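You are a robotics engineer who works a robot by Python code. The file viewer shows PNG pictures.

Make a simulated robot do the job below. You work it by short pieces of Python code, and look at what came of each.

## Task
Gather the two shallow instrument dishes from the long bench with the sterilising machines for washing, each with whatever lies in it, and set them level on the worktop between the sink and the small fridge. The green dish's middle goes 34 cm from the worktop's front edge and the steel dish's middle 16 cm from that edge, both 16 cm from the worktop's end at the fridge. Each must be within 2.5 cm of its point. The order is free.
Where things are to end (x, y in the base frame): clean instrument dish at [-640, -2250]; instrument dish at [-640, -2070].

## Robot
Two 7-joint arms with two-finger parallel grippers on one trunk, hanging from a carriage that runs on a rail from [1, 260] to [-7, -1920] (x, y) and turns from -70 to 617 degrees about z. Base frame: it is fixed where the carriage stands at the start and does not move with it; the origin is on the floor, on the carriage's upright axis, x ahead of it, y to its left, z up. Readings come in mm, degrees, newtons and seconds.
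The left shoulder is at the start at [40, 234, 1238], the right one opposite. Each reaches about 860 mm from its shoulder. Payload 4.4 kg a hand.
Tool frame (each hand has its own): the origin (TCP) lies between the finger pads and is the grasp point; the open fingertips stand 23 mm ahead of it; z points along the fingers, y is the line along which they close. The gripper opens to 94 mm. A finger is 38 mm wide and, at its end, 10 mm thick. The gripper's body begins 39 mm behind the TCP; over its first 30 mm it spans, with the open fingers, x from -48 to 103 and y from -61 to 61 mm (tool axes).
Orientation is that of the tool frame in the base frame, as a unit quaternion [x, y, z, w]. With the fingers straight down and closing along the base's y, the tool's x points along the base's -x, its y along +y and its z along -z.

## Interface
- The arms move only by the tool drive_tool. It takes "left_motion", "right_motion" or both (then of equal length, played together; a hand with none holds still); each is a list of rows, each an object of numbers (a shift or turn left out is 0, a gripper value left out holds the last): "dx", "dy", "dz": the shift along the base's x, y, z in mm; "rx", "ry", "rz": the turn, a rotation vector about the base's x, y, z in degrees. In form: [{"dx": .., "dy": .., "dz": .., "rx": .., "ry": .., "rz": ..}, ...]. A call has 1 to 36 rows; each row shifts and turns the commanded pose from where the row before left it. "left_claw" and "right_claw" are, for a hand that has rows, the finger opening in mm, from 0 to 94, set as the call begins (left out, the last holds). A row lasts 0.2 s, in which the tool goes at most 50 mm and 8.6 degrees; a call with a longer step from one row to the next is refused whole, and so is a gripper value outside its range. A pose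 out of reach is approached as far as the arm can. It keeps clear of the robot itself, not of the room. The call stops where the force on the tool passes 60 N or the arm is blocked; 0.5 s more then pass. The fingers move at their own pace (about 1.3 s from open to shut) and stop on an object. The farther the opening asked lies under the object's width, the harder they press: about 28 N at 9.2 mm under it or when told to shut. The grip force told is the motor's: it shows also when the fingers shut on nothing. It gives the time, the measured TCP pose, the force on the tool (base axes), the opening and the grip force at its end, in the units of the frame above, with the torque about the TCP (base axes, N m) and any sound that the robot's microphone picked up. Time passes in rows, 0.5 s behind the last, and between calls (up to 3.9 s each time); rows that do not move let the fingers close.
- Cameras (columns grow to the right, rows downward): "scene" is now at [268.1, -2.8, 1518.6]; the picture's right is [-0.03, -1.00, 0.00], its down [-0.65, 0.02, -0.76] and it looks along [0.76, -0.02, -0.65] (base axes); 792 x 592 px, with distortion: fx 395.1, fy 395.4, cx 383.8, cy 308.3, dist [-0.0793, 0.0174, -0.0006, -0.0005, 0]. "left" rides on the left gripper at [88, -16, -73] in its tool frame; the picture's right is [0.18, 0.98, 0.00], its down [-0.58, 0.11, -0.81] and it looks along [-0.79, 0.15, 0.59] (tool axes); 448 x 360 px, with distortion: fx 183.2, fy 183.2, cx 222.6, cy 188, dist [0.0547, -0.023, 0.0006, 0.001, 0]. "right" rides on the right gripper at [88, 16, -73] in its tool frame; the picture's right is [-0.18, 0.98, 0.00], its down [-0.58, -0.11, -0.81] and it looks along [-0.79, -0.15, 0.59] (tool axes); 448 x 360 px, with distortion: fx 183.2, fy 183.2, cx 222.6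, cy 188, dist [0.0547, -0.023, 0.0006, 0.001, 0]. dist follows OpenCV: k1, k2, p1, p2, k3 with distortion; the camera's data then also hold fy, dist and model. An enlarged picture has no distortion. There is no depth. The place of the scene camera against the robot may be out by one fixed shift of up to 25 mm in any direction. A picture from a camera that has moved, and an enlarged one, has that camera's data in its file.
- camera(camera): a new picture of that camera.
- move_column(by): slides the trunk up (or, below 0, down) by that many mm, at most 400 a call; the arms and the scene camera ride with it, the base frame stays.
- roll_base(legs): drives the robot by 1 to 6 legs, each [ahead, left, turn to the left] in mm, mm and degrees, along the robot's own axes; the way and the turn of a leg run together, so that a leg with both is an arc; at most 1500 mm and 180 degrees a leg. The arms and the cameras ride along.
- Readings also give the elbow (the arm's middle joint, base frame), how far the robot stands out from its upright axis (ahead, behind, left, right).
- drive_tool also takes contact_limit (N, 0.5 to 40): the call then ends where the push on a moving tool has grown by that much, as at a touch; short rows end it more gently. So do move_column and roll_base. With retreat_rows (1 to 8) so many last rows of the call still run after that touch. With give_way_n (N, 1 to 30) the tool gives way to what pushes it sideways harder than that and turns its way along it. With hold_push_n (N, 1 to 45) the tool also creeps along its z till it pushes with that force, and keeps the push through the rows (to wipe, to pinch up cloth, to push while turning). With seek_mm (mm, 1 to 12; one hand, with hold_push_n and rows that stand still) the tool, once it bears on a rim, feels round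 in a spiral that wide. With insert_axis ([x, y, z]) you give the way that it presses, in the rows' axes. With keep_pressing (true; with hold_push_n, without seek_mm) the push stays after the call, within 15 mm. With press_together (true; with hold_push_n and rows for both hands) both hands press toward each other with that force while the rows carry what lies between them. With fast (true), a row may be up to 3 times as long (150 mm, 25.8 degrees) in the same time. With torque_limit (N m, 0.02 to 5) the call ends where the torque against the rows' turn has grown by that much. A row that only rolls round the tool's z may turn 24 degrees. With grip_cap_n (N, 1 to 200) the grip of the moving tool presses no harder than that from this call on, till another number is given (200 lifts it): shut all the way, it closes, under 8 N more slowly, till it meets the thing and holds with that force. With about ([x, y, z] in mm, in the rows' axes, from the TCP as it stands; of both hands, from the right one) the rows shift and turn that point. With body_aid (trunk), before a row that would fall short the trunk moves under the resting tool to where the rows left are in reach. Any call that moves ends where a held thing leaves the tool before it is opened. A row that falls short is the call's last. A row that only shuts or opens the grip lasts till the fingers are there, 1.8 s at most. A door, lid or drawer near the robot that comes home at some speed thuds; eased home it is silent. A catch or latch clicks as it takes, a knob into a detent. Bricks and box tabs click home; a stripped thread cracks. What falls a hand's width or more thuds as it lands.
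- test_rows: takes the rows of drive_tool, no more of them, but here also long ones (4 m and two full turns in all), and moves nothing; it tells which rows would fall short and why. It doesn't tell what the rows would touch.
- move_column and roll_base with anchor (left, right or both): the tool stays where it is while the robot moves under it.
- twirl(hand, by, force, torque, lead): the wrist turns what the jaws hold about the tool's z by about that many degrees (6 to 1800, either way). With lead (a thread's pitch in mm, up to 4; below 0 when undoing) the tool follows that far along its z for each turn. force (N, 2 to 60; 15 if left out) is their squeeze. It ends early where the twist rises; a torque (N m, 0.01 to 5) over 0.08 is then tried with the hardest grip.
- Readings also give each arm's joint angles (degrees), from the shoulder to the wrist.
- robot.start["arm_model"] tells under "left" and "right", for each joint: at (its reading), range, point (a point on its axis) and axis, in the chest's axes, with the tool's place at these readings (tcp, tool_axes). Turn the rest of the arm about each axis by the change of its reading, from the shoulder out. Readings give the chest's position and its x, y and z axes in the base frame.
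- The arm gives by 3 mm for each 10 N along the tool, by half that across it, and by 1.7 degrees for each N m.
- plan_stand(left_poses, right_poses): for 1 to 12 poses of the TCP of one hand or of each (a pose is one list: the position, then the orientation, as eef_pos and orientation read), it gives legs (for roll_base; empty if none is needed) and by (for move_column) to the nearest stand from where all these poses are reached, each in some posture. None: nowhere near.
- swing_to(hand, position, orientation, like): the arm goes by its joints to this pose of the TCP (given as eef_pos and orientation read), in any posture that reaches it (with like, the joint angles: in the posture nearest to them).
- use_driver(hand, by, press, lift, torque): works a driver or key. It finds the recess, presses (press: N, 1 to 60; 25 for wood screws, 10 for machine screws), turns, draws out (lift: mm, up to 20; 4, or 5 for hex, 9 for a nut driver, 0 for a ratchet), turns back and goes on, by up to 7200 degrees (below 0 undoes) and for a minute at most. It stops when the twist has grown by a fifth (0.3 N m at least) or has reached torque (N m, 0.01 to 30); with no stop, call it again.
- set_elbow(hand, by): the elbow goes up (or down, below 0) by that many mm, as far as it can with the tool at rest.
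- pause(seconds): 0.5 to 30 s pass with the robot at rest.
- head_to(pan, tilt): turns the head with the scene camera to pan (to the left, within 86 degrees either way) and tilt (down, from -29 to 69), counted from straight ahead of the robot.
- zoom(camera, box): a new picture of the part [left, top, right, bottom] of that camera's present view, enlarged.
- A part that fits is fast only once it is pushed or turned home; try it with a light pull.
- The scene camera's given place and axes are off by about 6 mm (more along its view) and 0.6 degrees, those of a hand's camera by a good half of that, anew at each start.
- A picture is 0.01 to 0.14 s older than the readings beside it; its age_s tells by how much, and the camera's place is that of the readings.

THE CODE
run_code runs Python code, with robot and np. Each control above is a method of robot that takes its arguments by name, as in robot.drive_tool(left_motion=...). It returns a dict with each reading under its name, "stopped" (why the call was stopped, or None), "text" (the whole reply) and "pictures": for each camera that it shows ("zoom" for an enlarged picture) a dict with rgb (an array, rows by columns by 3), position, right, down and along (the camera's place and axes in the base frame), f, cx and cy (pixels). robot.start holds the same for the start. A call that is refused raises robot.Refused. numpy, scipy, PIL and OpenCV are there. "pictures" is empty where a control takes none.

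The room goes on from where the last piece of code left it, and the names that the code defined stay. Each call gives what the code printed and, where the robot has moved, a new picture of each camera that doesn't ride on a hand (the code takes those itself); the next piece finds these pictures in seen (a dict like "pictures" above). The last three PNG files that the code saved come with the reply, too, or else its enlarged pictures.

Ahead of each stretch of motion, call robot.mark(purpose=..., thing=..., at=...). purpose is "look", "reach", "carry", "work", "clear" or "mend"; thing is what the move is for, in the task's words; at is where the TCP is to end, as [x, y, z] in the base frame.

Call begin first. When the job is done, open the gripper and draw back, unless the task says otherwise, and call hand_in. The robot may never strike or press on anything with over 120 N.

Request:
begin()

```text
The code runs in /workdir/runs/start0.
time: 0.0
left_eef_pos: [419.8, 238.2, 1134.1]
left_orientation: [-0.001, 1.0, 0.0, 0.0]
left_ft_force: [0.4, -0.1, -0.2]
left_moment: [0.02, -0.01, -0.06]
left_width: 94.0
left_grasp_force: 0.2
left_joint angles: [67.8, 49.6, -51.7, 124.4, 89.7, -115.2, 69.9]
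left_elbow: [289.5, 504.4, 1158.2]
right_eef_pos: [294.3, -102.5, 1121.0]
right_orientation: [0.001, 1.0, -0.001, 0.001]
right_ft_force: [-0.2, 0.0, 0.5]
right_moment: [0.0, 0.01, 0.0]
right_width: 94.0
right_grasp_force: 0.0
right_joint angles: [71.5, 28.2, -61.2, 142.2, -84.5, 114.8, -69.0]
right_elbow: [367.7, -388.4, 1143.1]
trunk travel left (down, up): [-375.0, 395.0]
robot x, y, heading: [1.0, 4.2, 0.1]
stands out: [470.0, 94.0, 583.0, 466.0]
chest position: [0.2, 1.0, 1237.6]
chest axes: [[1.0, 0.0, 0.0], [0.0, 1.0, 0.0], [0.0, 0.0, 1.0]]
head pan, tilt: [-1.5, 40.4]
at 0 s; pictures: scene
```

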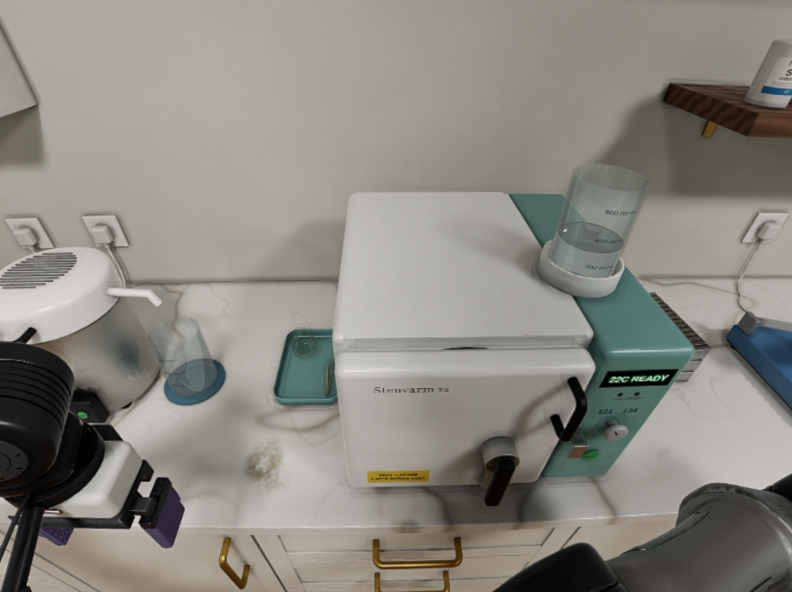

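```python
print(robot.start.keys())
for k,v in robot.start.items():
    if k not in('pictures',): print(k, v)
print({k:{a:b for a,b in v.items() if a!='rgb'} for k,v in robot.start['pictures'].items()})
z=robot.zoom(camera='scene',box=[230,290,390,430])
print(z['text'])
```

```text
dict_keys(['stopped', 'text', 'time', 'left_eef_pos', 'left_orientation', 'left_ft_force', 'left_moment', 'left_width', 'left_grasp_force', 'left_joint angles', 'left_elbow', 'right_eef_pos', 'right_orientation', 'right_ft_force', 'right_moment', 'right_width', 'right_grasp_force', 'right_joint angles', 'right_elbow', 'trunk travel left (down, up)', 'robot x, y, heading', 'stands out', 'chest position', 'chest axes', 'head pan, tilt', 'pictures', 'arm_model'])
stopped None
text time: 0.0
left_eef_pos: [419.8, 238.2, 1134.1]
left_orientation: [-0.001, 1.0, 0.0, 0.0]
left_ft_force: [0.4, -0.1, -0.2]
left_moment: [0.02, -0.01, -0.06]
left_width: 94.0
left_grasp_force: 0.2
left_joint angles: [67.8, 49.6, -51.7, 124.4, 89.7, -115.2, 69.9]
left_elbow: [289.5, 504.4, 1158.2]
right_eef_pos: [294.3, -102.5, 1121.0]
right_orientation: [0.001, 1.0, -0.001, 0.001]
right_ft_force: [-0.2, 0.0, 0.5]
right_moment: [0.0, 0.01, 0.0]
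right_width: 94.0
right_grasp_force: 0.0
right_joint angles: [71.5, 28.2, -61.2, 142.2, -84.5, 114.8, -69.0]
right_elbow: [367.7, -388.4, 1143.1]
trunk travel left (down, up): [-375.0, 395.0]
robot x, y, heading: [1.0, 4.2, 0.1]
stands out: [470.0, 94.0, 583.0, 466.0]
chest position: [0.2, 1.0, 1237.6]
chest axes: [[1.0, 0.0, 0.0], [0.0, 1.0, 0.0], [0.0, 0.0, 1.0]]
head pan, tilt: [-1.5, 40.4]
time 0.0
left_eef_pos [419.8, 238.2, 1134.1]
left_orientation [-0.001, 1.0, 0.0, 0.0]
left_ft_force [0.4, -0.1, -0.2]
left_moment [0.02, -0.01, -0.06]
left_width 94.0
left_grasp_force 0.2
left_joint angles [67.8, 49.6, -51.7, 124.4, 89.7, -115.2, 69.9]
left_elbow [289.5, 504.4, 1158.2]
right_eef_pos [294.3, -102.5, 1121.0]
right_orientation [0.001, 1.0, -0.001, 0.001]
right_ft_force [-0.2, 0.0, 0.5]
right_moment [0.0, 0.01, 0.0]
right_width 94.0
right_grasp_force 0.0
right_joint angles [71.5, 28.2, -61.2, 142.2, -84.5, 114.8, -69.0]
right_elbow [367.7, -388.4, 1143.1]
trunk travel left (down, up) [-375.0, 395.0]
robot x, y, heading [1.0, 4.2, 0.1]
stands out [470.0, 94.0, 583.0, 466.0]
chest position [0.2, 1.0, 1237.6]
chest axes [[1.0, 0.0, 0.0], [0.0, 1.0, 0.0], [0.0, 0.0, 1.0]]
head pan, tilt [-1.5, 40.4]
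arm_model {'left': {'at': [67.82, 49.63, -51.72, 124.36, 89.66, -115.17, 69.86], 'range': [[-66.0, 170.0], [-23.0, 147.0], [-147.0, 147.0], [2.0, 144.0], [-164.0, 164.0], [-115.0, 115.0], [-172.0, 172.0]], 'point': [[40.0, 161.4, 0.0], [40.0, 234.4, 0.0], [107.4, 319.9, -27.5], [289.3, 503.8, -80.7], [351.1, 425.9, -36.6], [420.1, 237.9, 57.6], [420.1, 237.9, 2.6]], 'axis': [[0.0, -1.0, 0.0], [0.3775, 0.0, 0.926], [-0.5998, -0.7619, 0.2445], [0.1407, -0.4013, -0.9051], [-0.3116, 0.8498, -0.4252], [-0.9389, -0.3443, 0.0], [0.0001, 0.0, 1.0]], 'slides': [False, False, False, False, False, False, False], 'tcp': [420.1, 237.9, -104.4], 'tool_axes': [[-1.0, 0.0, 0.0001], [0.0, 1.0, 0.0], [-0.0001, 0.0, -1.0]]}, 'right': {'at': [71.55, 28.24, -61.19, 142.18, -84.53, 114.84, -68.98], 'range': [[-66.0, 170.0], [-23.0, 147.0], [-147.0, 147.0], [2.0, 144.0], [-164.0, 164.0], [-115.0, 115.0], [-172.0, 172.0]], 'point': [[40.0, -161.4, 0.0], [40.0, -234.3, 0.0], [133.9, -287.5, -31.3], [370.0, -387.4, -94.2], [365.6, -289.2, -47.8], [293.6, -101.7, 45.2], [293.6, -101.7, -9.8]], 'axis': [[0.0, -1.0, 0.0], [-0.3166, 0.0, -0.9486], [0.8357, -0.4731, -0.2789], [0.0611, -0.4246, 0.9033], [-0.3255, 0.8471, 0.4202], [-0.9334, -0.3587, 0.0], [0.0, 0.0001, -1.0]], 'slides': [False, False, False, False, False, False, False], 'tcp': [293.6, -101.7, -116.8], 'tool_axes': [[-1.0, 0.0, 0.0], [0.0, 1.0, 0.0001], [0.0, 0.0001, -1.0]]}}
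{'scene': {'position': array([ 268.1,   -2.8, 1518.6]), 'right': array([-0.0259, -0.9997,  0.    ]), 'down': array([-0.6482,  0.0168, -0.7613]), 'along': array([ 0.7611, -0.0197, -0.6484]), 'f': 395.1, 'cx': 383.8, 'cy': 308.3, 'fy': 395.4, 'dist': array([-0.0793,  0.0174, -0.0006, -0.0005,  0.    ]), 'model': 'radial', 'age_s': 0.037}, 'right': {'position': array([ 205.8,  -84.7, 1194.3]), 'right': array([ 1.845e-01,  9.828e-01, -8.000e-04]), 'down': array([ 0.5818, -0.1086,  0.8061]), 'along': array([ 0.7921, -0.1492, -0.5918]), 'f': 183.2, 'cx': 222.6, 'cy': 188.0, 'fy': 183.2, 'dist': array([ 0.0547, -0.023 ,  0.0006,  0.001 ,  0.    ]), 'model': 'radial', 'age_s': 0.036}, 'left': {'position': array([ 332.6,  221.7, 1206.9]), 'right': array([-1.857e-01,  9.826e-01,  5.000e-04]), 'down': array([0.5804, 0.1092, 0.807 ]), 'along': array([ 0.7929,  0.1501, -0.5906]), 'f': 183.2, 'cx': 222.6, 'cy': 188.0, 'fy': 183.2, 'dist': array([ 0.0547, -0.023 ,  0.0006,  0.001 ,  0.    ]), 'model': 'radial', 'age_s': 0.036}}
4.12 times; it has an f, cx and cy of its own
at 0 s; pictures: 002_zoom.png
```

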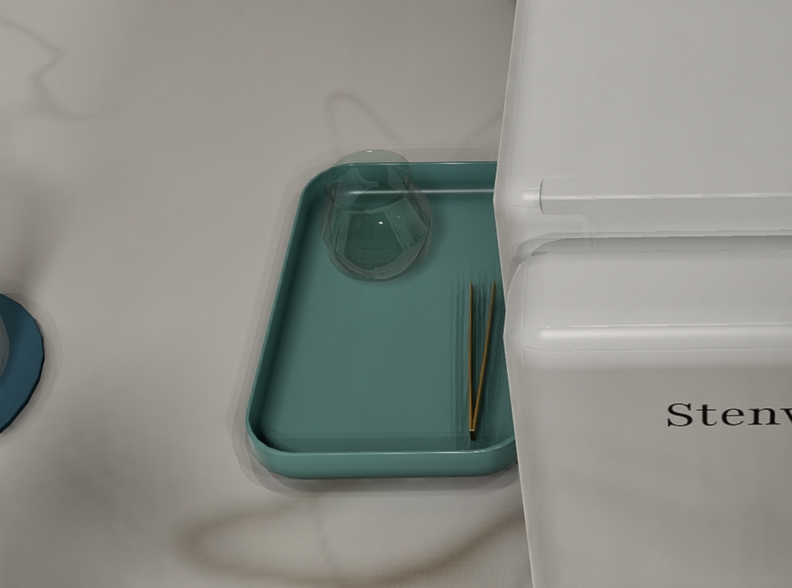

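```python
import cv2
from PIL import Image
from scipy.spatial.transform import Rotation as R
P={}
def save(p,name,scale=1):
    im=Image.fromarray(p['rgb'].astype(np.uint8))
    if scale!=1: im=im.resize((int(im.width*scale),int(im.height*scale)),Image.LANCZOS)
    im.save(name+'.png'); P[name]=p
def ray(p,u,v):
    f=p['f']; fy=p.get('fy',f)
    if 'dist' in p and p['dist'] is not None:
        K=np.array([[f,0,p['cx']],[0,fy,p['cy']],[0,0,1]])
        x,y=cv2.undistortPointsIter(np.array([[[u,v]]],float),K,np.array(p['dist'],float),None,None,(cv2.TERM_CRITERIA_COUNT|cv2.TERM_CRITERIA_EPS,50,1e-9))[0,0]
    else: x,y=(u-p['cx'])/f,(v-p['cy'])/fy
    d=np.array(p['right'])*x+np.array(p['down'])*y+np.array(p['along'])
    return np.array(p['position'],float),d/np.linalg.norm(d)
def onz(p,u,v,z):
    o,d=ray(p,u,v); return o+d*(z-o[2])/d[2]
def tri(*obs):
    A=np.zeros((3,3));b=np.zeros(3);rs=[]
    for p,u,v in obs:
        o,d=ray(p,u,v);M=np.eye(3)-np.outer(d,d);A+=M;b+=M@o;rs.append((o,M))
    X=np.linalg.solve(A,b)
    return X,[round(float(np.linalg.norm(M@(X-o))),1) for o,M in rs]
def proj(p,X):
    X=np.atleast_2d(np.array(X,float))-p['position']
    c=np.stack([X@p['right'],X@p['down'],X@p['along']],1)
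    f=p['f']; K=np.array([[f,0,p['cx']],[0,p.get('fy',f),p['cy']],[0,0,1]])
    d=np.array(p['dist'],float) if p.get('dist') is not None else np.zeros(5)
    return cv2.projectPoints(c,np.zeros(3),np.zeros(3),K,d)[0][:,0]
np.set_printoptions(precision=1,suppress=True)
P['s0']=robot.start['pictures']['scene']; P['z0']=z['pictures']['zoom']
save(robot.start['pictures']['left'],'l0',2)
save(robot.start['pictures']['right'],'r0',2)
robot.mark(purpose='look',thing='steel instrument dish',at=[294,-102,1121])
r=robot.head_to(pan=-60,tilt=30)
print(r['text'])
```

```text
time: 1.7
left_eef_pos: [419.8, 238.2, 1134.1]
left_orientation: [-0.001, 1.0, 0.0, 0.0]
left_ft_force: [0.4, 0.1, 0.2]
left_moment: [0.04, -0.01, 0.03]
left_width: 94.0
left_grasp_force: 0.1
left_joint angles: [67.8, 49.6, -51.7, 124.4, 89.7, -115.2, 69.9]
left_elbow: [289.5, 504.4, 1158.2]
right_eef_pos: [294.3, -102.5, 1121.0]
right_orientation: [0.001, 1.0, -0.001, 0.001]
right_ft_force: [0.2, 0.0, 0.7]
right_moment: [0.0, 0.01, -0.04]
right_width: 94.0
right_grasp_force: 0.1
right_joint angles: [71.5, 28.2, -61.2, 142.2, -84.5, 114.8, -69.0]
right_elbow: [367.7, -388.4, 1143.1]
trunk travel left (down, up): [-375.0, 395.0]
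robot x, y, heading: [1.0, 4.2, 0.1]
stands out: [470.0, 94.0, 583.0, 466.0]
chest position: [0.2, 1.0, 1237.6]
chest axes: [[1.0, 0.0, 0.0], [0.0, 1.0, 0.0], [0.0, 0.0, 1.0]]
head pan, tilt: [-59.9, 29.9]
at 2 s; pictures: scene, l0.png, r0.png
```

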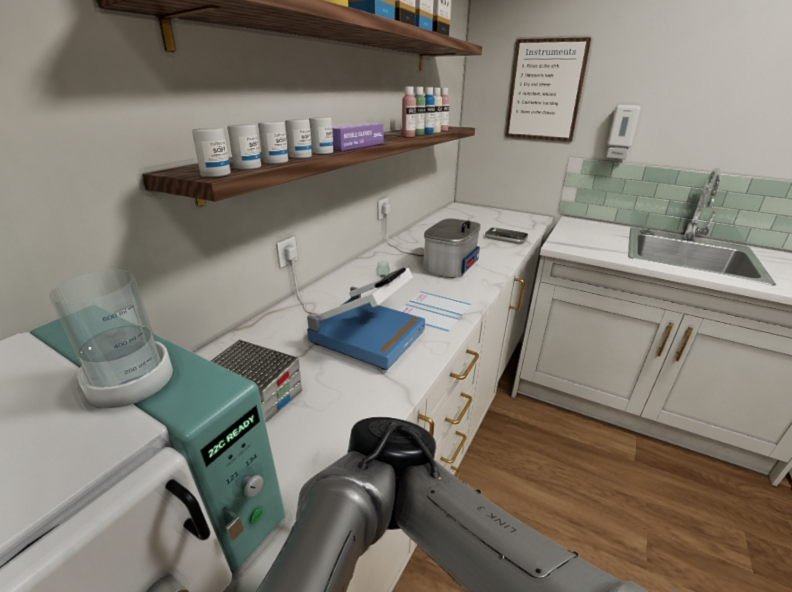

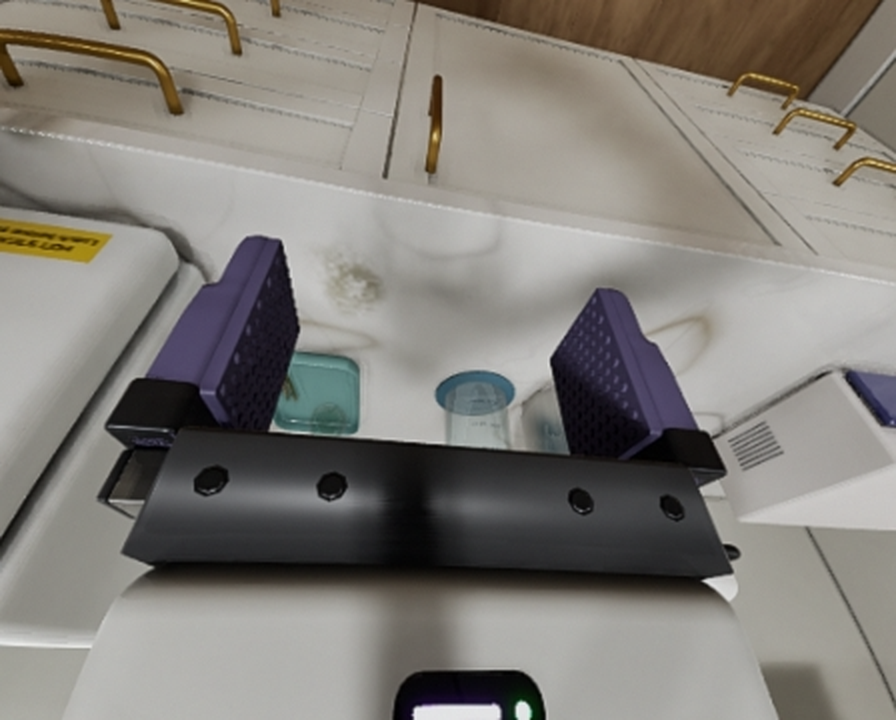

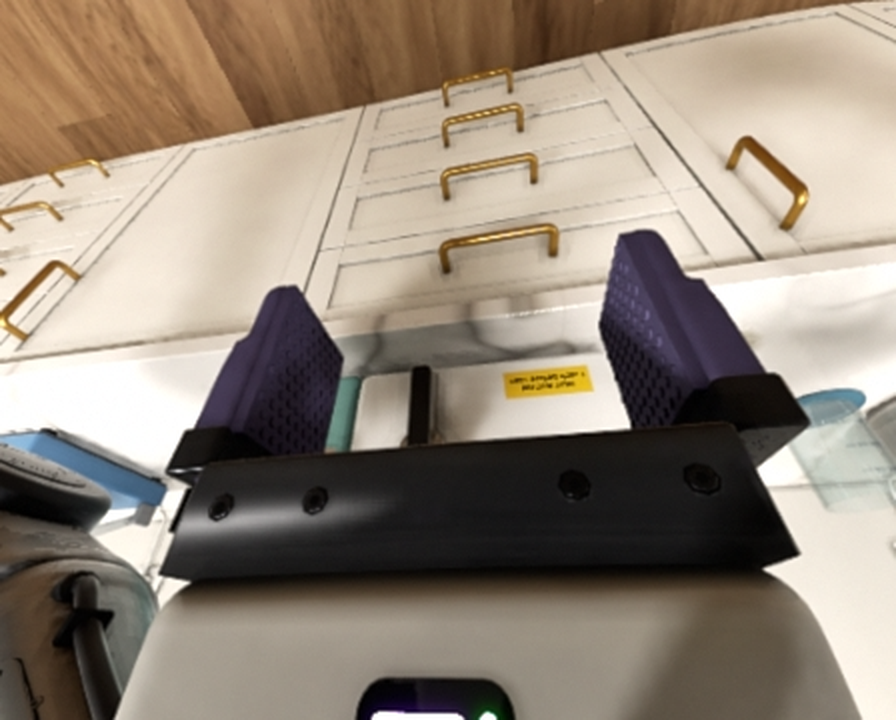

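```python
P['s1']=seen['scene']
print({a:b for a,b in P['s1'].items() if a!='rgb'})
z=robot.zoom(camera='scene',box=[420,180,560,285]);P['z1']=z['pictures']['zoom']
z=robot.zoom(camera='scene',box=[560,150,792,325]);P['z1b']=z['pictures']['zoom']
```

```text
{'position': array([ 218.7, -101.4, 1539.3]), 'right': array([-0.9, -0.5,  0. ]), 'down': array([-0.3,  0.4, -0.9]), 'along': array([ 0.4, -0.7, -0.5]), 'f': 395.1, 'cx': 383.8, 'cy': 308.3, 'fy': 395.4, 'dist': array([-0.1,  0. , -0. , -0. ,  0. ]), 'model': 'radial', 'age_s': 0.046}
at 2 s; pictures: 005_zoom.png, 006_zoom.png
```

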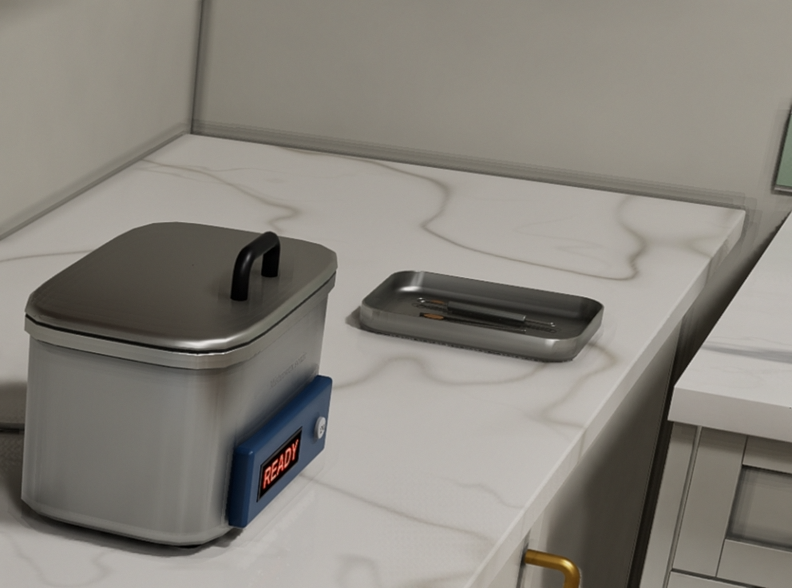

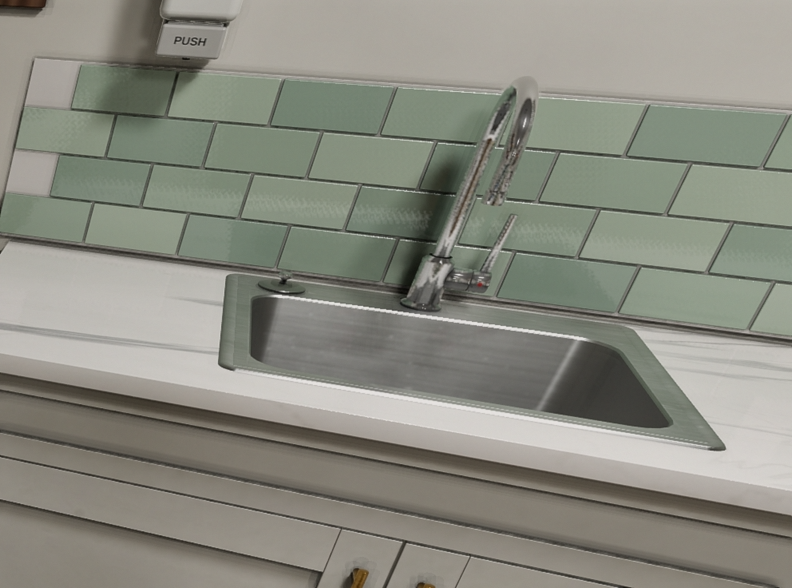

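```python
np.set_printoptions(precision=3,suppress=True)
robot.mark(purpose='look',thing='worktop between the sink and the small fridge',at=[294,-102,1121])
r=robot.head_to(pan=-86,tilt=28)
print(r['pictures'].keys())
```

```text
dict_keys([])
at 3 s; pictures: scene
```

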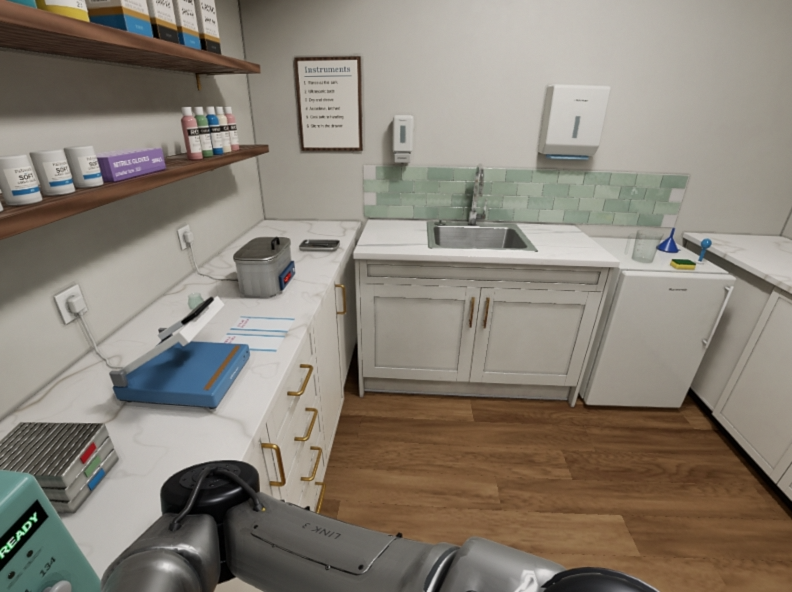

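```python
P['s2']=seen['scene']
print({a:b for a,b in P['s2'].items() if a!='rgb'})
z=robot.zoom(camera='scene',box=[500,180,680,315]);P['z2']=z['pictures']['zoom']
z=robot.zoom(camera='scene',box=[255,190,387,289]);P['z2b']=z['pictures']['zoom']
for zz in (850,880,900,920):
    print(zz,'goal',[onz(P['s2'],u,v,zz).round() for u,v in [(619,262),(577,225),(354,253),(366,220)]])
    print('bench',[onz(P['s0'],u,v,zz).round() for u,v in [(200,527),(550,519),(200,282),(680,279)]])
    print('bench2',[onz(P['s2'],u,v,zz).round() for u,v in [(252,440),(360,222),(265,220)]])
```

```text
{'position': array([ 168.5, -118.2, 1543.3]), 'right': array([-0.997, -0.072,  0.   ]), 'down': array([-0.034,  0.468, -0.883]), 'along': array([ 0.064, -0.881, -0.469]), 'f': 395.1, 'cx': 383.8, 'cy': 308.3, 'fy': 395.4, 'dist': array([-0.079,  0.017, -0.001, -0.001,  0.   ]), 'model': 'radial', 'age_s': 0.042}
850 goal [array([ -870., -1992.,   850.]), array([ -894., -2645.,   850.]), array([  457., -2006.,   850.]), array([  466., -2628.,   850.])]
bench [array([514., 289., 850.]), array([ 513., -282.,  850.]), array([1183.,  503.,  850.]), array([1165., -915.,  850.])]
bench2 [array([ 521., -747.,  850.]), array([  499., -2578.,   850.]), array([ 1129., -2594.,   850.])]
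880 goal [array([ -825., -1911.,   880.]), array([ -848., -2536.,   880.]), array([  444., -1924.,   880.]), array([  453., -2519.,   880.])]
bench [array([503., 276., 880.]), array([ 502., -270.,  880.]), array([1142.,  481.,  880.]), array([1124., -874.,  880.])]
bench2 [array([ 506., -720.,  880.]), array([  484., -2472.,   880.]), array([ 1088., -2486.,   880.])]
900 goal [array([ -795., -1857.,   900.]), array([ -818., -2463.,   900.]), array([  436., -1869.,   900.]), array([  444., -2447.,   900.])]
bench [array([496., 267., 900.]), array([ 494., -261.,  900.]), array([1115.,  466.,  900.]), array([1098., -847.,  900.])]
bench2 [array([ 495., -702.,  900.]), array([  475., -2401.,   900.]), array([ 1060., -2415.,   900.])]
920 goal [array([ -765., -1803.,   920.]), array([ -787., -2390.,   920.]), array([  428., -1815.,   920.]), array([  436., -2374.,   920.])]
bench [array([488., 258., 920.]), array([ 487., -253.,  920.]), array([1087.,  450.,  920.]), array([1071., -820.,  920.])]
bench2 [array([ 485., -684.,  920.]), array([  465., -2330.,   920.]), array([ 1032., -2344.,   920.])]
at 3 s; pictures: 009_zoom.png, 010_zoom.png
```

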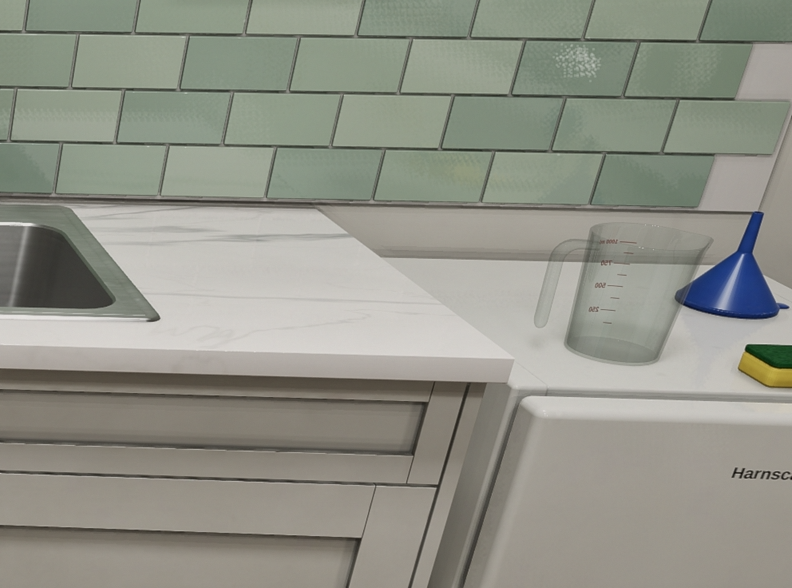

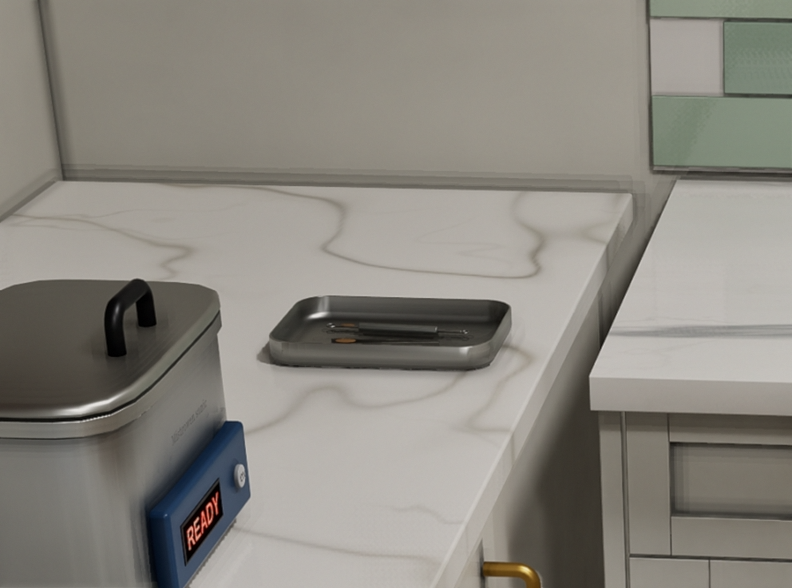

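```python
z=robot.zoom(camera='left',box=[120,150,210,222]);P['zl0']=z['pictures']['zoom']
z=robot.zoom(camera='left',box=[130,70,280,190]);P['zl1']=z['pictures']['zoom']
print(tri((P['s0'],264,463),(P['l0'],355/2,281/2)))
print(tri((P['s0'],227,540),(P['l0'],431/2,172/2)))
print(tri((P['s0'],398,476),(P['r0'],548/2,382/2)))
```

```text
(array([585.237, 180.704, 919.397]), [4.2, 4.2])
(array([495.091, 238.873, 853.581]), [1.9, 1.9])
(array([541.677, -33.308, 965.376]), [2.8, 2.8])
at 3 s; pictures: 011_zoom.png, 012_zoom.png
```

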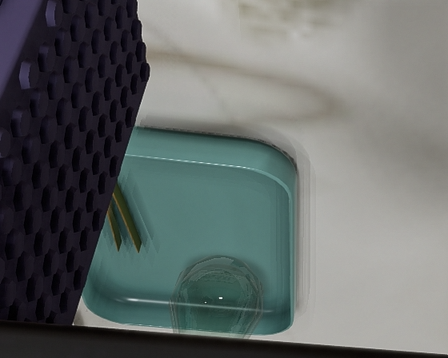

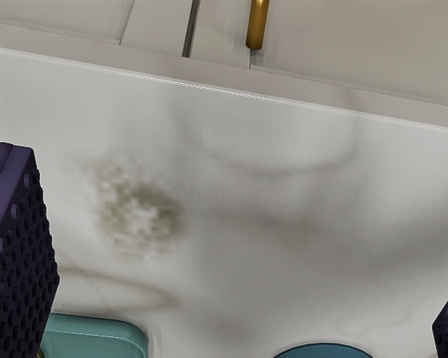

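```python
print(tri((P['z0'],472,283),(P['zl0'],140,251)))
print(tri((P['z0'],494,283),(P['zl0'],119,250)))
print(tri((P['z0'],382,224),(P['zl0'],219,297)))
for zz in (920,935,945):
    print(zz)
    print('rim scene',[onz(P['z0'],u,v,zz).round() for u,v in [(300,451),(470,452),(248,410),(301,195),(350,163),(490,163),(516,432)]])
    print('rim left',[onz(P['zl0'],u,v,zz).round() for u,v in [(140,155),(250,168),(294,200),(293,315),(265,332),(130,325),(84,290)]])
for zz in (900,910,920):
    print(zz)
    print('bottom scene',[onz(P['z0'],u,v,zz).round() for u,v in [(310,479),(470,478)]])
    print('bottom left',[onz(P['zl0'],u,v,zz).round() for u,v in [(140,128),(250,141)]])
    print('edge', onz(P['s0'],200,527,zz),onz(P['zl1'],200,87,zz),onz(P['zl1'],20,53,zz),onz(P['zl1'],430,122,zz))
```

```text
(array([810.521,  96.947, 925.284]), [1.0, 1.0])
(array([808.791,  86.001, 926.918]), [0.9, 0.9])
(array([840.3  , 142.034, 935.615]), [2.5, 2.5])
920
rim scene [array([718., 167., 920.]), array([715.,  91., 920.]), array([741., 194., 920.]), array([881., 193., 920.]), array([904., 171., 920.]), array([902.,  96., 920.]), array([725.,  71., 920.])]
rim left [array([724., 106., 920.]), array([724., 161., 920.]), array([749., 183., 920.]), array([881., 182., 920.]), array([909., 164., 920.]), array([915.,  75., 920.]), array([872.,  54., 920.])]
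935
rim scene [array([706., 163., 935.]), array([704.,  89., 935.]), array([729., 189., 935.]), array([865., 188., 935.]), array([888., 166., 935.]), array([886.,  94., 935.]), array([714.,  69., 935.])]
rim left [array([703., 112., 935.]), array([704., 164., 935.]), array([727., 185., 935.]), array([852., 184., 935.]), array([879., 167., 935.]), array([885.,  83., 935.]), array([844.,  62., 935.])]
945
rim scene [array([699., 160., 945.]), array([696.,  87., 945.]), array([721., 186., 945.]), array([855., 185., 945.]), array([878., 164., 945.]), array([876.,  92., 945.]), array([706.,  68., 945.])]
rim left [array([689., 116., 945.]), array([690., 166., 945.]), array([713., 186., 945.]), array([833., 186., 945.]), array([859., 169., 945.]), array([864.,  88., 945.]), array([825.,  68., 945.])]
900
bottom scene [array([717., 165., 900.]), array([716.,  93., 900.])]
bottom left [array([727., 101., 900.]), array([728., 157., 900.])]
edge [495.787 266.864 900.   ] [502.594 209.994 900.   ] [501.737 112.73  900.   ] [498.594 347.489 900.   ]
910
bottom scene [array([710., 163., 910.]), array([708.,  91., 910.])]
bottom left [array([714., 105., 910.]), array([715., 159., 910.])]
edge [492.106 262.505 910.   ] [497.055 210.375 910.   ] [496.226 116.281 910.   ] [493.185 343.39  910.   ]
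920
bottom scene [array([702., 160., 920.]), array([701.,  90., 920.])]
bottom left [array([701., 109., 920.]), array([702., 161., 920.])]
edge [488.426 258.145 920.   ] [491.515 210.757 920.   ] [490.714 119.832 920.   ] [487.776 339.292 920.   ]
at 3 s; pictures: none, as the robot has not moved
```

```python
np.set_printoptions(precision=1,suppress=True)
print('left wall foot',onz(P['l0'],808/2,100/2,0),onz(P['l0'],885/2,8/2,0))
# autoclave top corners: s0 and s1
print('green front right top',tri((P['s0'],693,349),(P['s1'],257,388),(P['s2'],32,474)))
print('cyl top',tri((P['s0'],611,172),(P['s1'],92,285)))
print('white top front right',tri((P['s0'],592,335),(P['s1'],167,432)))
for zz in (1170,1190,1210):
    print(zz,[onz(P['s0'],u,v,zz) for u,v in [(334,338),(350,193),(336,366),(590,360),(592,335),(693,349)]])
print('auto bottom',onz(P['s0'],350,487,925))
print('coaster',tri((P['s0'],195,382),(P['l0'],475/2,392/2)))
print('beaker top',[onz(P['s0'],172,330,zz) for zz in (1000,1020,1040,1060)])
print('spout',[onz(P['s0'],158,302,zz) for zz in (1100,1150,1200)])
print('glass bottom',onz(P['z0'],378,248,920),'top',[onz(P['z0'],370,180,zz) for zz in (960,970,980,990)])
print('steel',[onz(P['z2b'],u,v,937) for u,v in [(300,341),(470,346),(270,335),(495,338),(310,296),(495,300),(511,308)]])
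print('bath',tri((P['z1'],258,235),(P['z2b'],132,282)),tri((P['z1'],320,427),(P['z2b'],241,475)))
print('faucet',tri((P['s1'],715,172),(P['s2'],480,166)))
```

```text
left wall foot [ 527.8 1256.6    0. ] [ 318.6 1271.     0. ]
green front right top (array([ 532.9, -337. , 1225.5]), [2.7, 4.3, 1.8])
cyl top (array([ 670.2, -259.1, 1361.2]), [2.2, 2.2])
white top front right (array([ 556.5, -232.3, 1229. ]), [1.2, 1.2])
1170 [array([ 621.6,   50.4, 1170. ]), array([1050.4,   47.6, 1170. ]), array([ 575.2,   44.9, 1170. ]), array([ 574.9, -259.1, 1170. ]), array([ 617.2, -280.1, 1170. ]), array([ 587.4, -403.1, 1170. ])]
1190 [array([ 601.3,   47.4, 1190. ]), array([1005.6,   44.7, 1190. ]), array([ 557.6,   42.2, 1190. ]), array([ 557.3, -244.4, 1190. ]), array([ 597.2, -264.1, 1190. ]), array([ 569.1, -380.1, 1190. ])]
1210 [array([ 581. ,   44.3, 1210. ]), array([ 960.7,   41.8, 1210. ]), array([ 540. ,   39.5, 1210. ]), array([ 539.7, -229.7, 1210. ]), array([ 577.2, -248.2, 1210. ]), array([ 550.7, -357.2, 1210. ])]
auto bottom [544.7  41.7 925. ]
coaster (array([758.7, 349.6, 915.9]), [4.8, 4.8])
beaker top [array([ 822.4,  394.1, 1000. ]), array([ 801. ,  378.8, 1020. ]), array([ 779.6,  363.5, 1040. ]), array([ 758.2,  348.2, 1060. ])]
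spout [array([ 785.8,  369.4, 1100. ]), array([ 724. ,  324.9, 1150. ]), array([ 662.1,  280.5, 1200. ])]
glass bottom [841.4 147.9 920. ] top [array([849.2, 147.7, 960. ]), array([838.8, 145. , 970. ]), array([828.4, 142.3, 980. ]), array([818. , 139.6, 990. ])]
steel [array([  664.2, -1833.9,   937. ]), array([  527.7, -1831.8,   937. ]), array([  691.7, -1846.3,   937. ]), array([  511.4, -1852.1,   937. ]), array([  684.3, -1946. ,   937. ]), array([  528.3, -1946.7,   937. ]), array([  511.5, -1927. ,   937. ])]
bath (array([  670.4, -1494.8,  1092.4]), [0.7, 0.7]) (array([  588.2, -1413.4,   997.7]), [0.2, 0.2])
faucet (array([ -177.3, -2287.5,  1245.6]), [0.3, 0.3])
at 3 s; pictures: none, as the robot has not moved
```

```python
def ony(p,u,v,y):
    o,d=ray(p,u,v); return o+d*(y-o[1])/d[1]
z=robot.zoom(camera='scene',box=[440,70,660,235]);P['z2c']=z['pictures']['zoom']
for zz in (880,890,900):
    print(zz,[onz(P['z2'],u,v,zz) for u,v in [(513,359),(317,207),(0,344),(160,319),(66,206)]])
print('disp back',[ony(P['s2'],u,v,-2510) for u,v in [(547,85),(538,152)]])
for yy in (-2420,-2400,-2380): print('disp front',[ony(P['s2'],u,v,yy) for u,v in [(555,85),(545,152),(595,154)]])
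AM=robot.start['arm_model']
def fk(side,q):
    m=AM[side];T=np.eye(4);pts=[]
    for i in range(7):
        a=np.array(m['axis'][i]);a=a/np.linalg.norm(a);p=np.array(m['point'][i])
        pts.append(T[:3,:3]@p+T[:3,3])
        Rm=R.from_rotvec(a*np.radians(q[i]-m['at'][i])).as_matrix()
        Ti=np.eye(4);Ti[:3,:3]=Rm;Ti[:3,3]=p-Rm@p
        T=T@Ti
    return T[:3,:3]@np.array(m['tcp'])+T[:3,3],T[:3,:3]@np.array(m['tool_axes']).T,np.array(pts)
for s in ('left','right'):
    p=np.array(AM[s]['point']);print(s,np.linalg.norm(p[3]-p[1]),np.linalg.norm(p[5]-p[3]))
    for q4 in (2,20,40,60,80):
        q=list(AM[s]['at']);q[3]=q4;pp=fk(s,q)[2];print(q4,np.linalg.norm(pp[5]-pp[1]).round(),end='; ')
    print()
qd=[0,1,0,0]
print(robot.plan_stand(left_poses=[[793,187,940]+qd,[793,187,1050]+qd]))
```

```text
880 [array([ -830.4, -1913.7,   880. ]), array([ -832.7, -2535. ,   880. ]), array([ -257.4, -1920.6,   880. ]), array([ -466.8, -2021.4,   880. ]), array([ -463.8, -2513.7,   880. ])]
890 [array([ -815.4, -1886.6,   890. ]), array([ -817.6, -2498.6,   890. ]), array([ -250.9, -1893.4,   890. ]), array([ -457.2, -1992.7,   890. ]), array([ -454.3, -2477.6,   890. ])]
900 [array([ -800.3, -1859.6,   900. ]), array([ -802.5, -2462.1,   900. ]), array([ -244.5, -1866.2,   900. ]), array([ -447.6, -1964. ,   900. ]), array([ -444.8, -2441.4,   900. ])]
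disp back [array([ -526.2, -2510. ,  1640.3]), array([ -531.3, -2510. ,  1299.7])]
disp front [array([ -540.7, -2420. ,  1637.7]), array([ -542.8, -2420. ,  1310. ]), array([ -816. , -2420. ,  1308.7])]
disp front [array([ -534.5, -2400. ,  1636.9]), array([ -536.6, -2400. ,  1312. ]), array([ -807.4, -2400. ,  1310.8])]
disp front [array([ -528.4, -2380. ,  1636.1]), array([ -530.4, -2380. ,  1314. ]), array([ -798.9, -2380. ,  1312.8])]
left 375.81822733869626 327.01428103371876
2 701.0; 20 700.0; 40 679.0; 60 638.0; 80 577.0; 
right 375.7835148060649 326.946188232865
2 701.0; 20 700.0; 40 679.0; 60 638.0; 80 577.0; 
{'stopped': None, 'text': 'legs: [[0.3, 71.3, 0.0], [0.0, 0.0, -60.0]]\nby: -100.0', 'legs': [[0.3, 71.3, 0.0], [0.0, 0.0, -60.0]], 'by': -100.0, 'pictures': {}}
at 3 s; pictures: scene, 013_zoom.png
```

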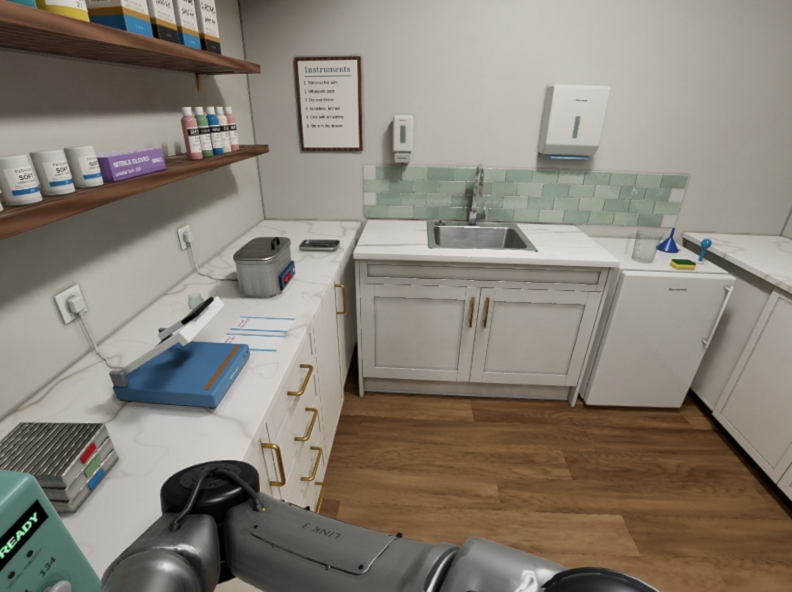

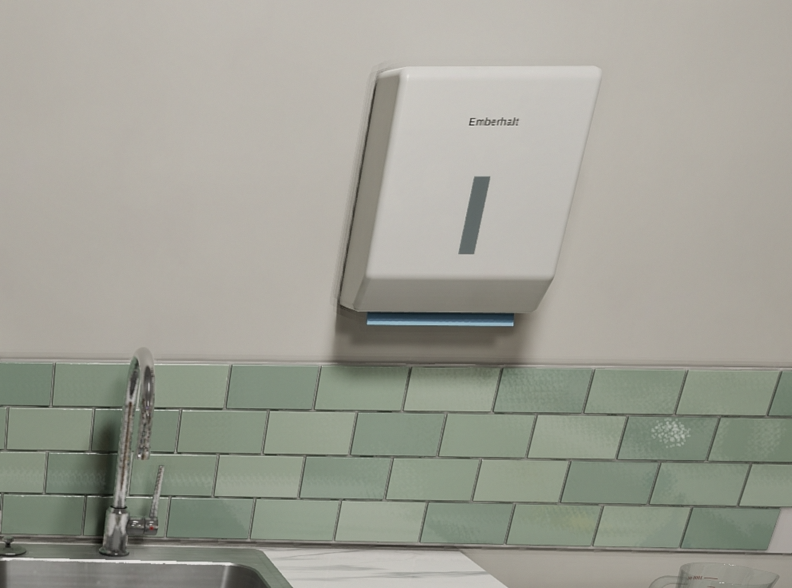

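```python
S={'r':r}
def show(r,keys=('time','stopped','robot x, y, heading','chest position','stands out','left_eef_pos','left_orientation','left_ft_force','left_moment','left_width','left_grasp_force','left_joint angles','left_elbow','right_eef_pos','right_orientation','right_ft_force','right_moment','right_width','right_grasp_force','right_joint angles','right_elbow'),side=None):
    S['r']=r
    for k in keys:
        if side and (k.startswith('left') or k.startswith('right')) and not k.startswith(side): continue
        print(k,r.get(k))
    known=set(robot.start.keys())
    for k in r:
        if k not in known: print('*',k,r[k])
def Rz(a): return R.from_euler('z',a,degrees=True)
def railx(y): return 1+(y-260)*(8/2180)
def leg(y,h,cur=None):
    x0,y0,h0=cur if cur is not None else S['r']['robot x, y, heading']
    th=h-h0; d=np.array([railx(y)-x0,y-y0,0]); t=np.radians(th)/2
    v=Rz(-h0-th/2).apply(d)/(np.sin(t)/t if abs(t)>1e-6 else 1)
    return [float(v[0]),float(v[1]),float(th)]
QD=R.from_quat([0,1,0,0])
def rows_to(side,wps,n=None,vmax=40,wmax=7,start=None,ease=True):
    """smooth path through waypoints (pos, Rotation)"""
    from scipy.interpolate import PchipInterpolator
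    r=S['r']
    p0,R0=start if start else (np.array(r[side+'_eef_pos'],float),R.from_quat(r[side+'_orientation']))
    ps=[p0]+[np.array(w[0],float) for w in wps]
    Rs=[R0]+[w[1] for w in wps]
    rv=[np.degrees((x*R0.inv()).as_rotvec()) for x in Rs]
    seg=[max(np.linalg.norm(ps[i+1]-ps[i])/vmax,np.linalg.norm(rv[i+1]-rv[i])/wmax,1e-3) for i in range(len(wps))]
    s=np.r_[0,np.cumsum(seg)]
    f=PchipInterpolator(s,np.c_[np.array(ps),np.array(rv)],axis=0)
    auto=n is None
    if auto: n=max(2,int(np.ceil(s[-1]))+(2 if ease else 0))
    while True:
        w=np.ones(n)
        if ease:
            for i,a in enumerate((0.3,0.7)):
                if i<n/2: w[i]=min(w[i],a); w[-1-i]=min(w[-1-i],a)
        t=np.r_[0,np.cumsum(w)]/w.sum()*s[-1]
        V=f(t);rows=[];ok=True
        for i in range(n):
            d=V[i+1,:3]-V[i,:3]
            dr=np.degrees((R.from_rotvec(np.radians(V[i+1,3:]))*R.from_rotvec(np.radians(V[i,3:])).inv()).as_rotvec())
            if np.linalg.norm(d)>49 or np.linalg.norm(dr)>8.4: ok=False
            rows.append(dict(zip(('dx','dy','dz','rx','ry','rz'),[round(float(x),3) for x in np.r_[d,dr]])))
        if ok or not auto: return rows
        n+=1
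L=leg(180,-35);print(L)
robot.mark(purpose='reach',thing='green instrument dish',at=[785,187,945])
r=robot.roll_base(legs=[L]);show(r)
r=robot.head_to(pan=32,tilt=46);S['r']=r
save(robot.camera(camera='left')['pictures']['left'],'l1',2)
```

```text
[-53.83570965592056, 170.27157275518235, -35.1]
time 5.2
stopped None
robot x, y, heading [-0.4, 178.5, -34.9]
chest position [0.4, 175.8, 1238.7]
stands out [469.0, 94.0, 583.0, 466.0]
left_eef_pos [481.3, 132.5, 1133.1]
left_orientation [0.299, 0.954, 0.001, 0.0]
left_ft_force [-0.4, 0.2, -0.3]
left_moment [-0.02, -0.06, 0.01]
left_width 94.0
left_grasp_force 0.1
left_joint angles [67.8, 49.6, -51.7, 124.4, 89.7, -115.2, 69.9]
left_elbow [525.1, 423.1, 1156.9]
right_eef_pos [184.0, -74.2, 1120.2]
right_orientation [0.299, 0.954, 0.0, 0.0]
right_ft_force [0.4, 1.2, -0.5]
right_moment [0.01, 0.0, -0.01]
right_width 94.0
right_grasp_force 0.0
right_joint angles [71.5, 28.2, -61.2, 142.2, -84.5, 114.8, -69.0]
right_elbow [84.0, -352.9, 1143.4]
at 8 s; pictures: scene, l1.png
```

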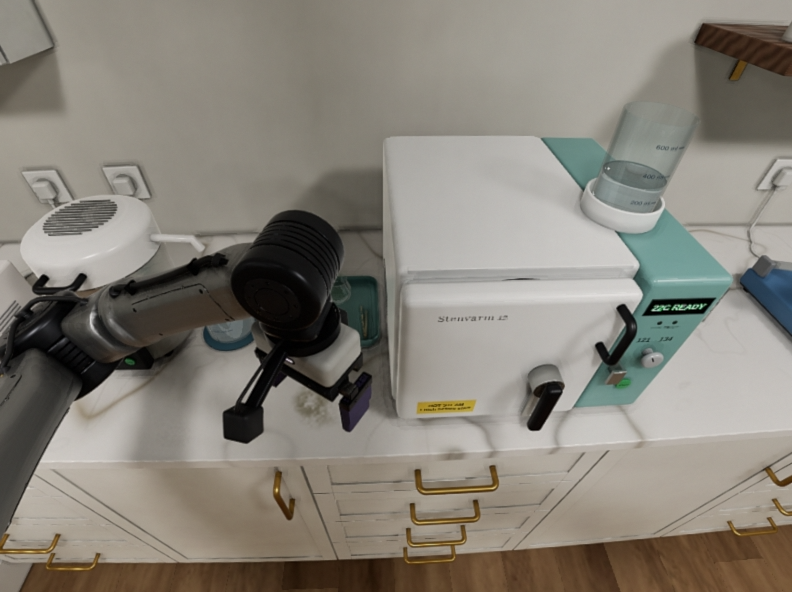

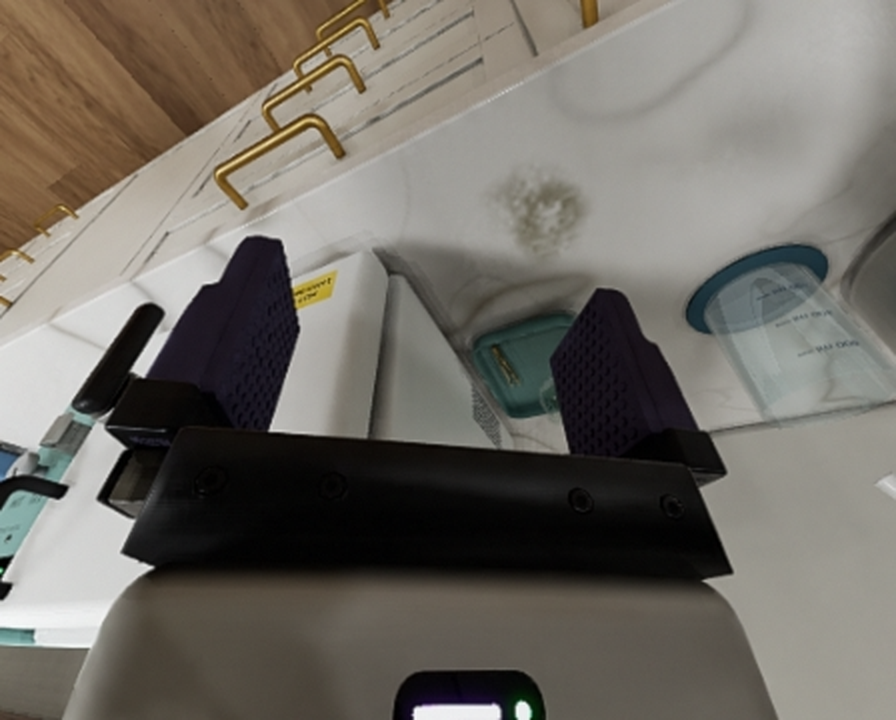

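```python
P['s3']=seen['scene']
print('spout tip',tri((P['s0'],158,302),(P['s3'],203,248)),'root',tri((P['s0'],108,291),(P['s3'],152,237)))
print('dist handle',tri((P['s0'],30,332),(P['s3'],80,280)))
print('dist top',tri((P['s0'],38,268),(P['s3'],80,215)))
z=robot.zoom(camera='scene',box=[300,260,420,360]);P['z3']=z['pictures']['zoom']
rows=rows_to('left',[([620,180,1090],Rz(-10)*QD),([740,187,1030],QD),([785,187,990],QD),([785,187,943],QD)])
print(len(rows));print(robot.test_rows(left_motion=rows)['text'])
```

```text
spout tip (array([ 758.5,  349.8, 1121.1]), [0.8, 0.8]) root (array([ 763.3,  427.6, 1142.7]), [0.0, 0.0])
dist handle (array([ 688. ,  522.3, 1123.7]), [1.2, 1.2])
dist top (array([ 775. ,  533.2, 1182.4]), [0.0, 0.0])
12
every row is in reach
at 8 s; pictures: scene, 020_zoom.png
```

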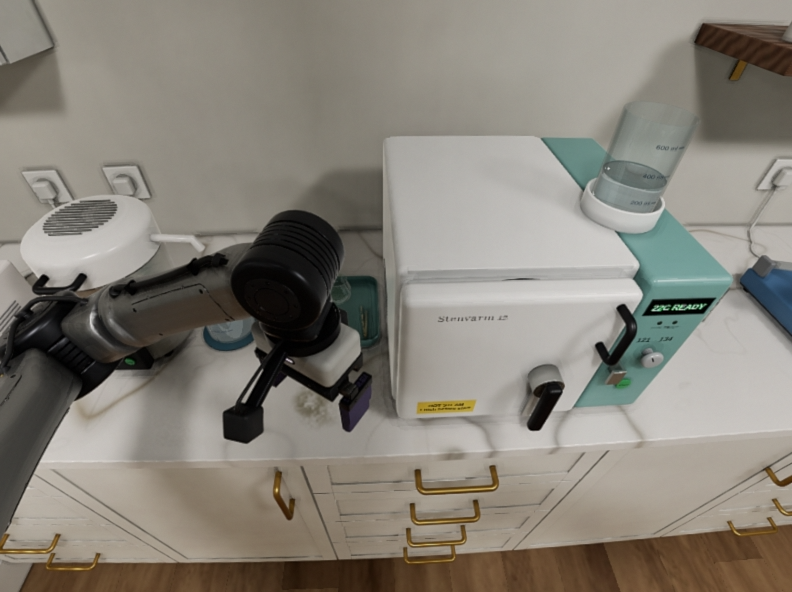

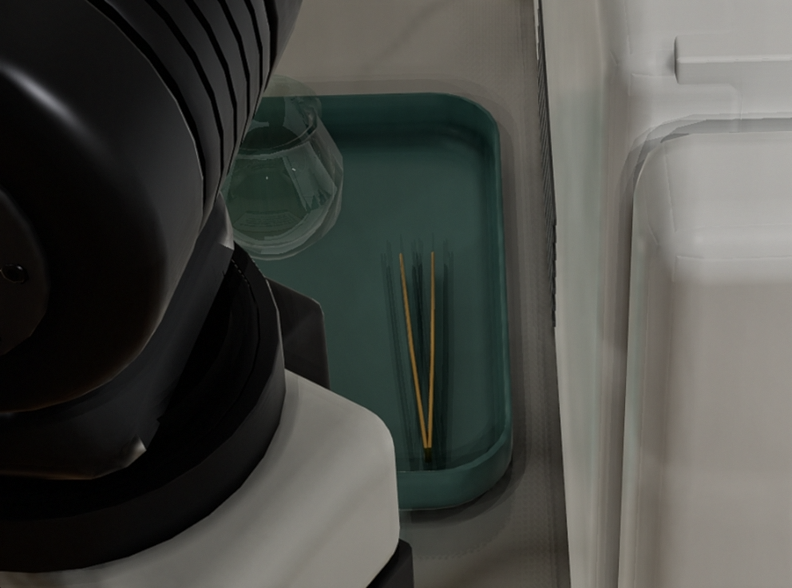

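```python
robot.mark(purpose='reach',thing='green instrument dish',at=[785,187,945])
rows=rows_to('left',[([570,182,1112],Rz(-18)*QD),([755,187,1020],QD)])
r=robot.drive_tool(left_motion=rows,left_claw=36);show(r,side='left')
save(robot.camera(camera='left')['pictures']['left'],'l2',2)
z=robot.zoom(camera='left',box=[90,50,310,226]);save(z['pictures']['zoom'],'zl2',2)
```

```text
time 10.2
stopped None
robot x, y, heading [-0.4, 178.8, -34.9]
chest position [-0.5, 176.1, 1237.0]
stands out [664.0, 94.0, 578.0, 465.0]
left_eef_pos [755.0, 185.9, 1018.4]
left_orientation [-0.001, 1.0, -0.001, -0.002]
left_ft_force [-1.2, 0.2, 0.4]
left_moment [-0.01, 0.03, 0.0]
left_width 36.1
left_grasp_force 0.0
left_joint angles [71.5, 49.9, -66.4, 69.3, 75.8, -94.3, 51.4]
left_elbow [525.0, 420.6, 1164.5]
* left joints allow a turn about the tool's z of [220.0, -120.0]
at 10 s; pictures: scene, l2.png, zl2.png
```

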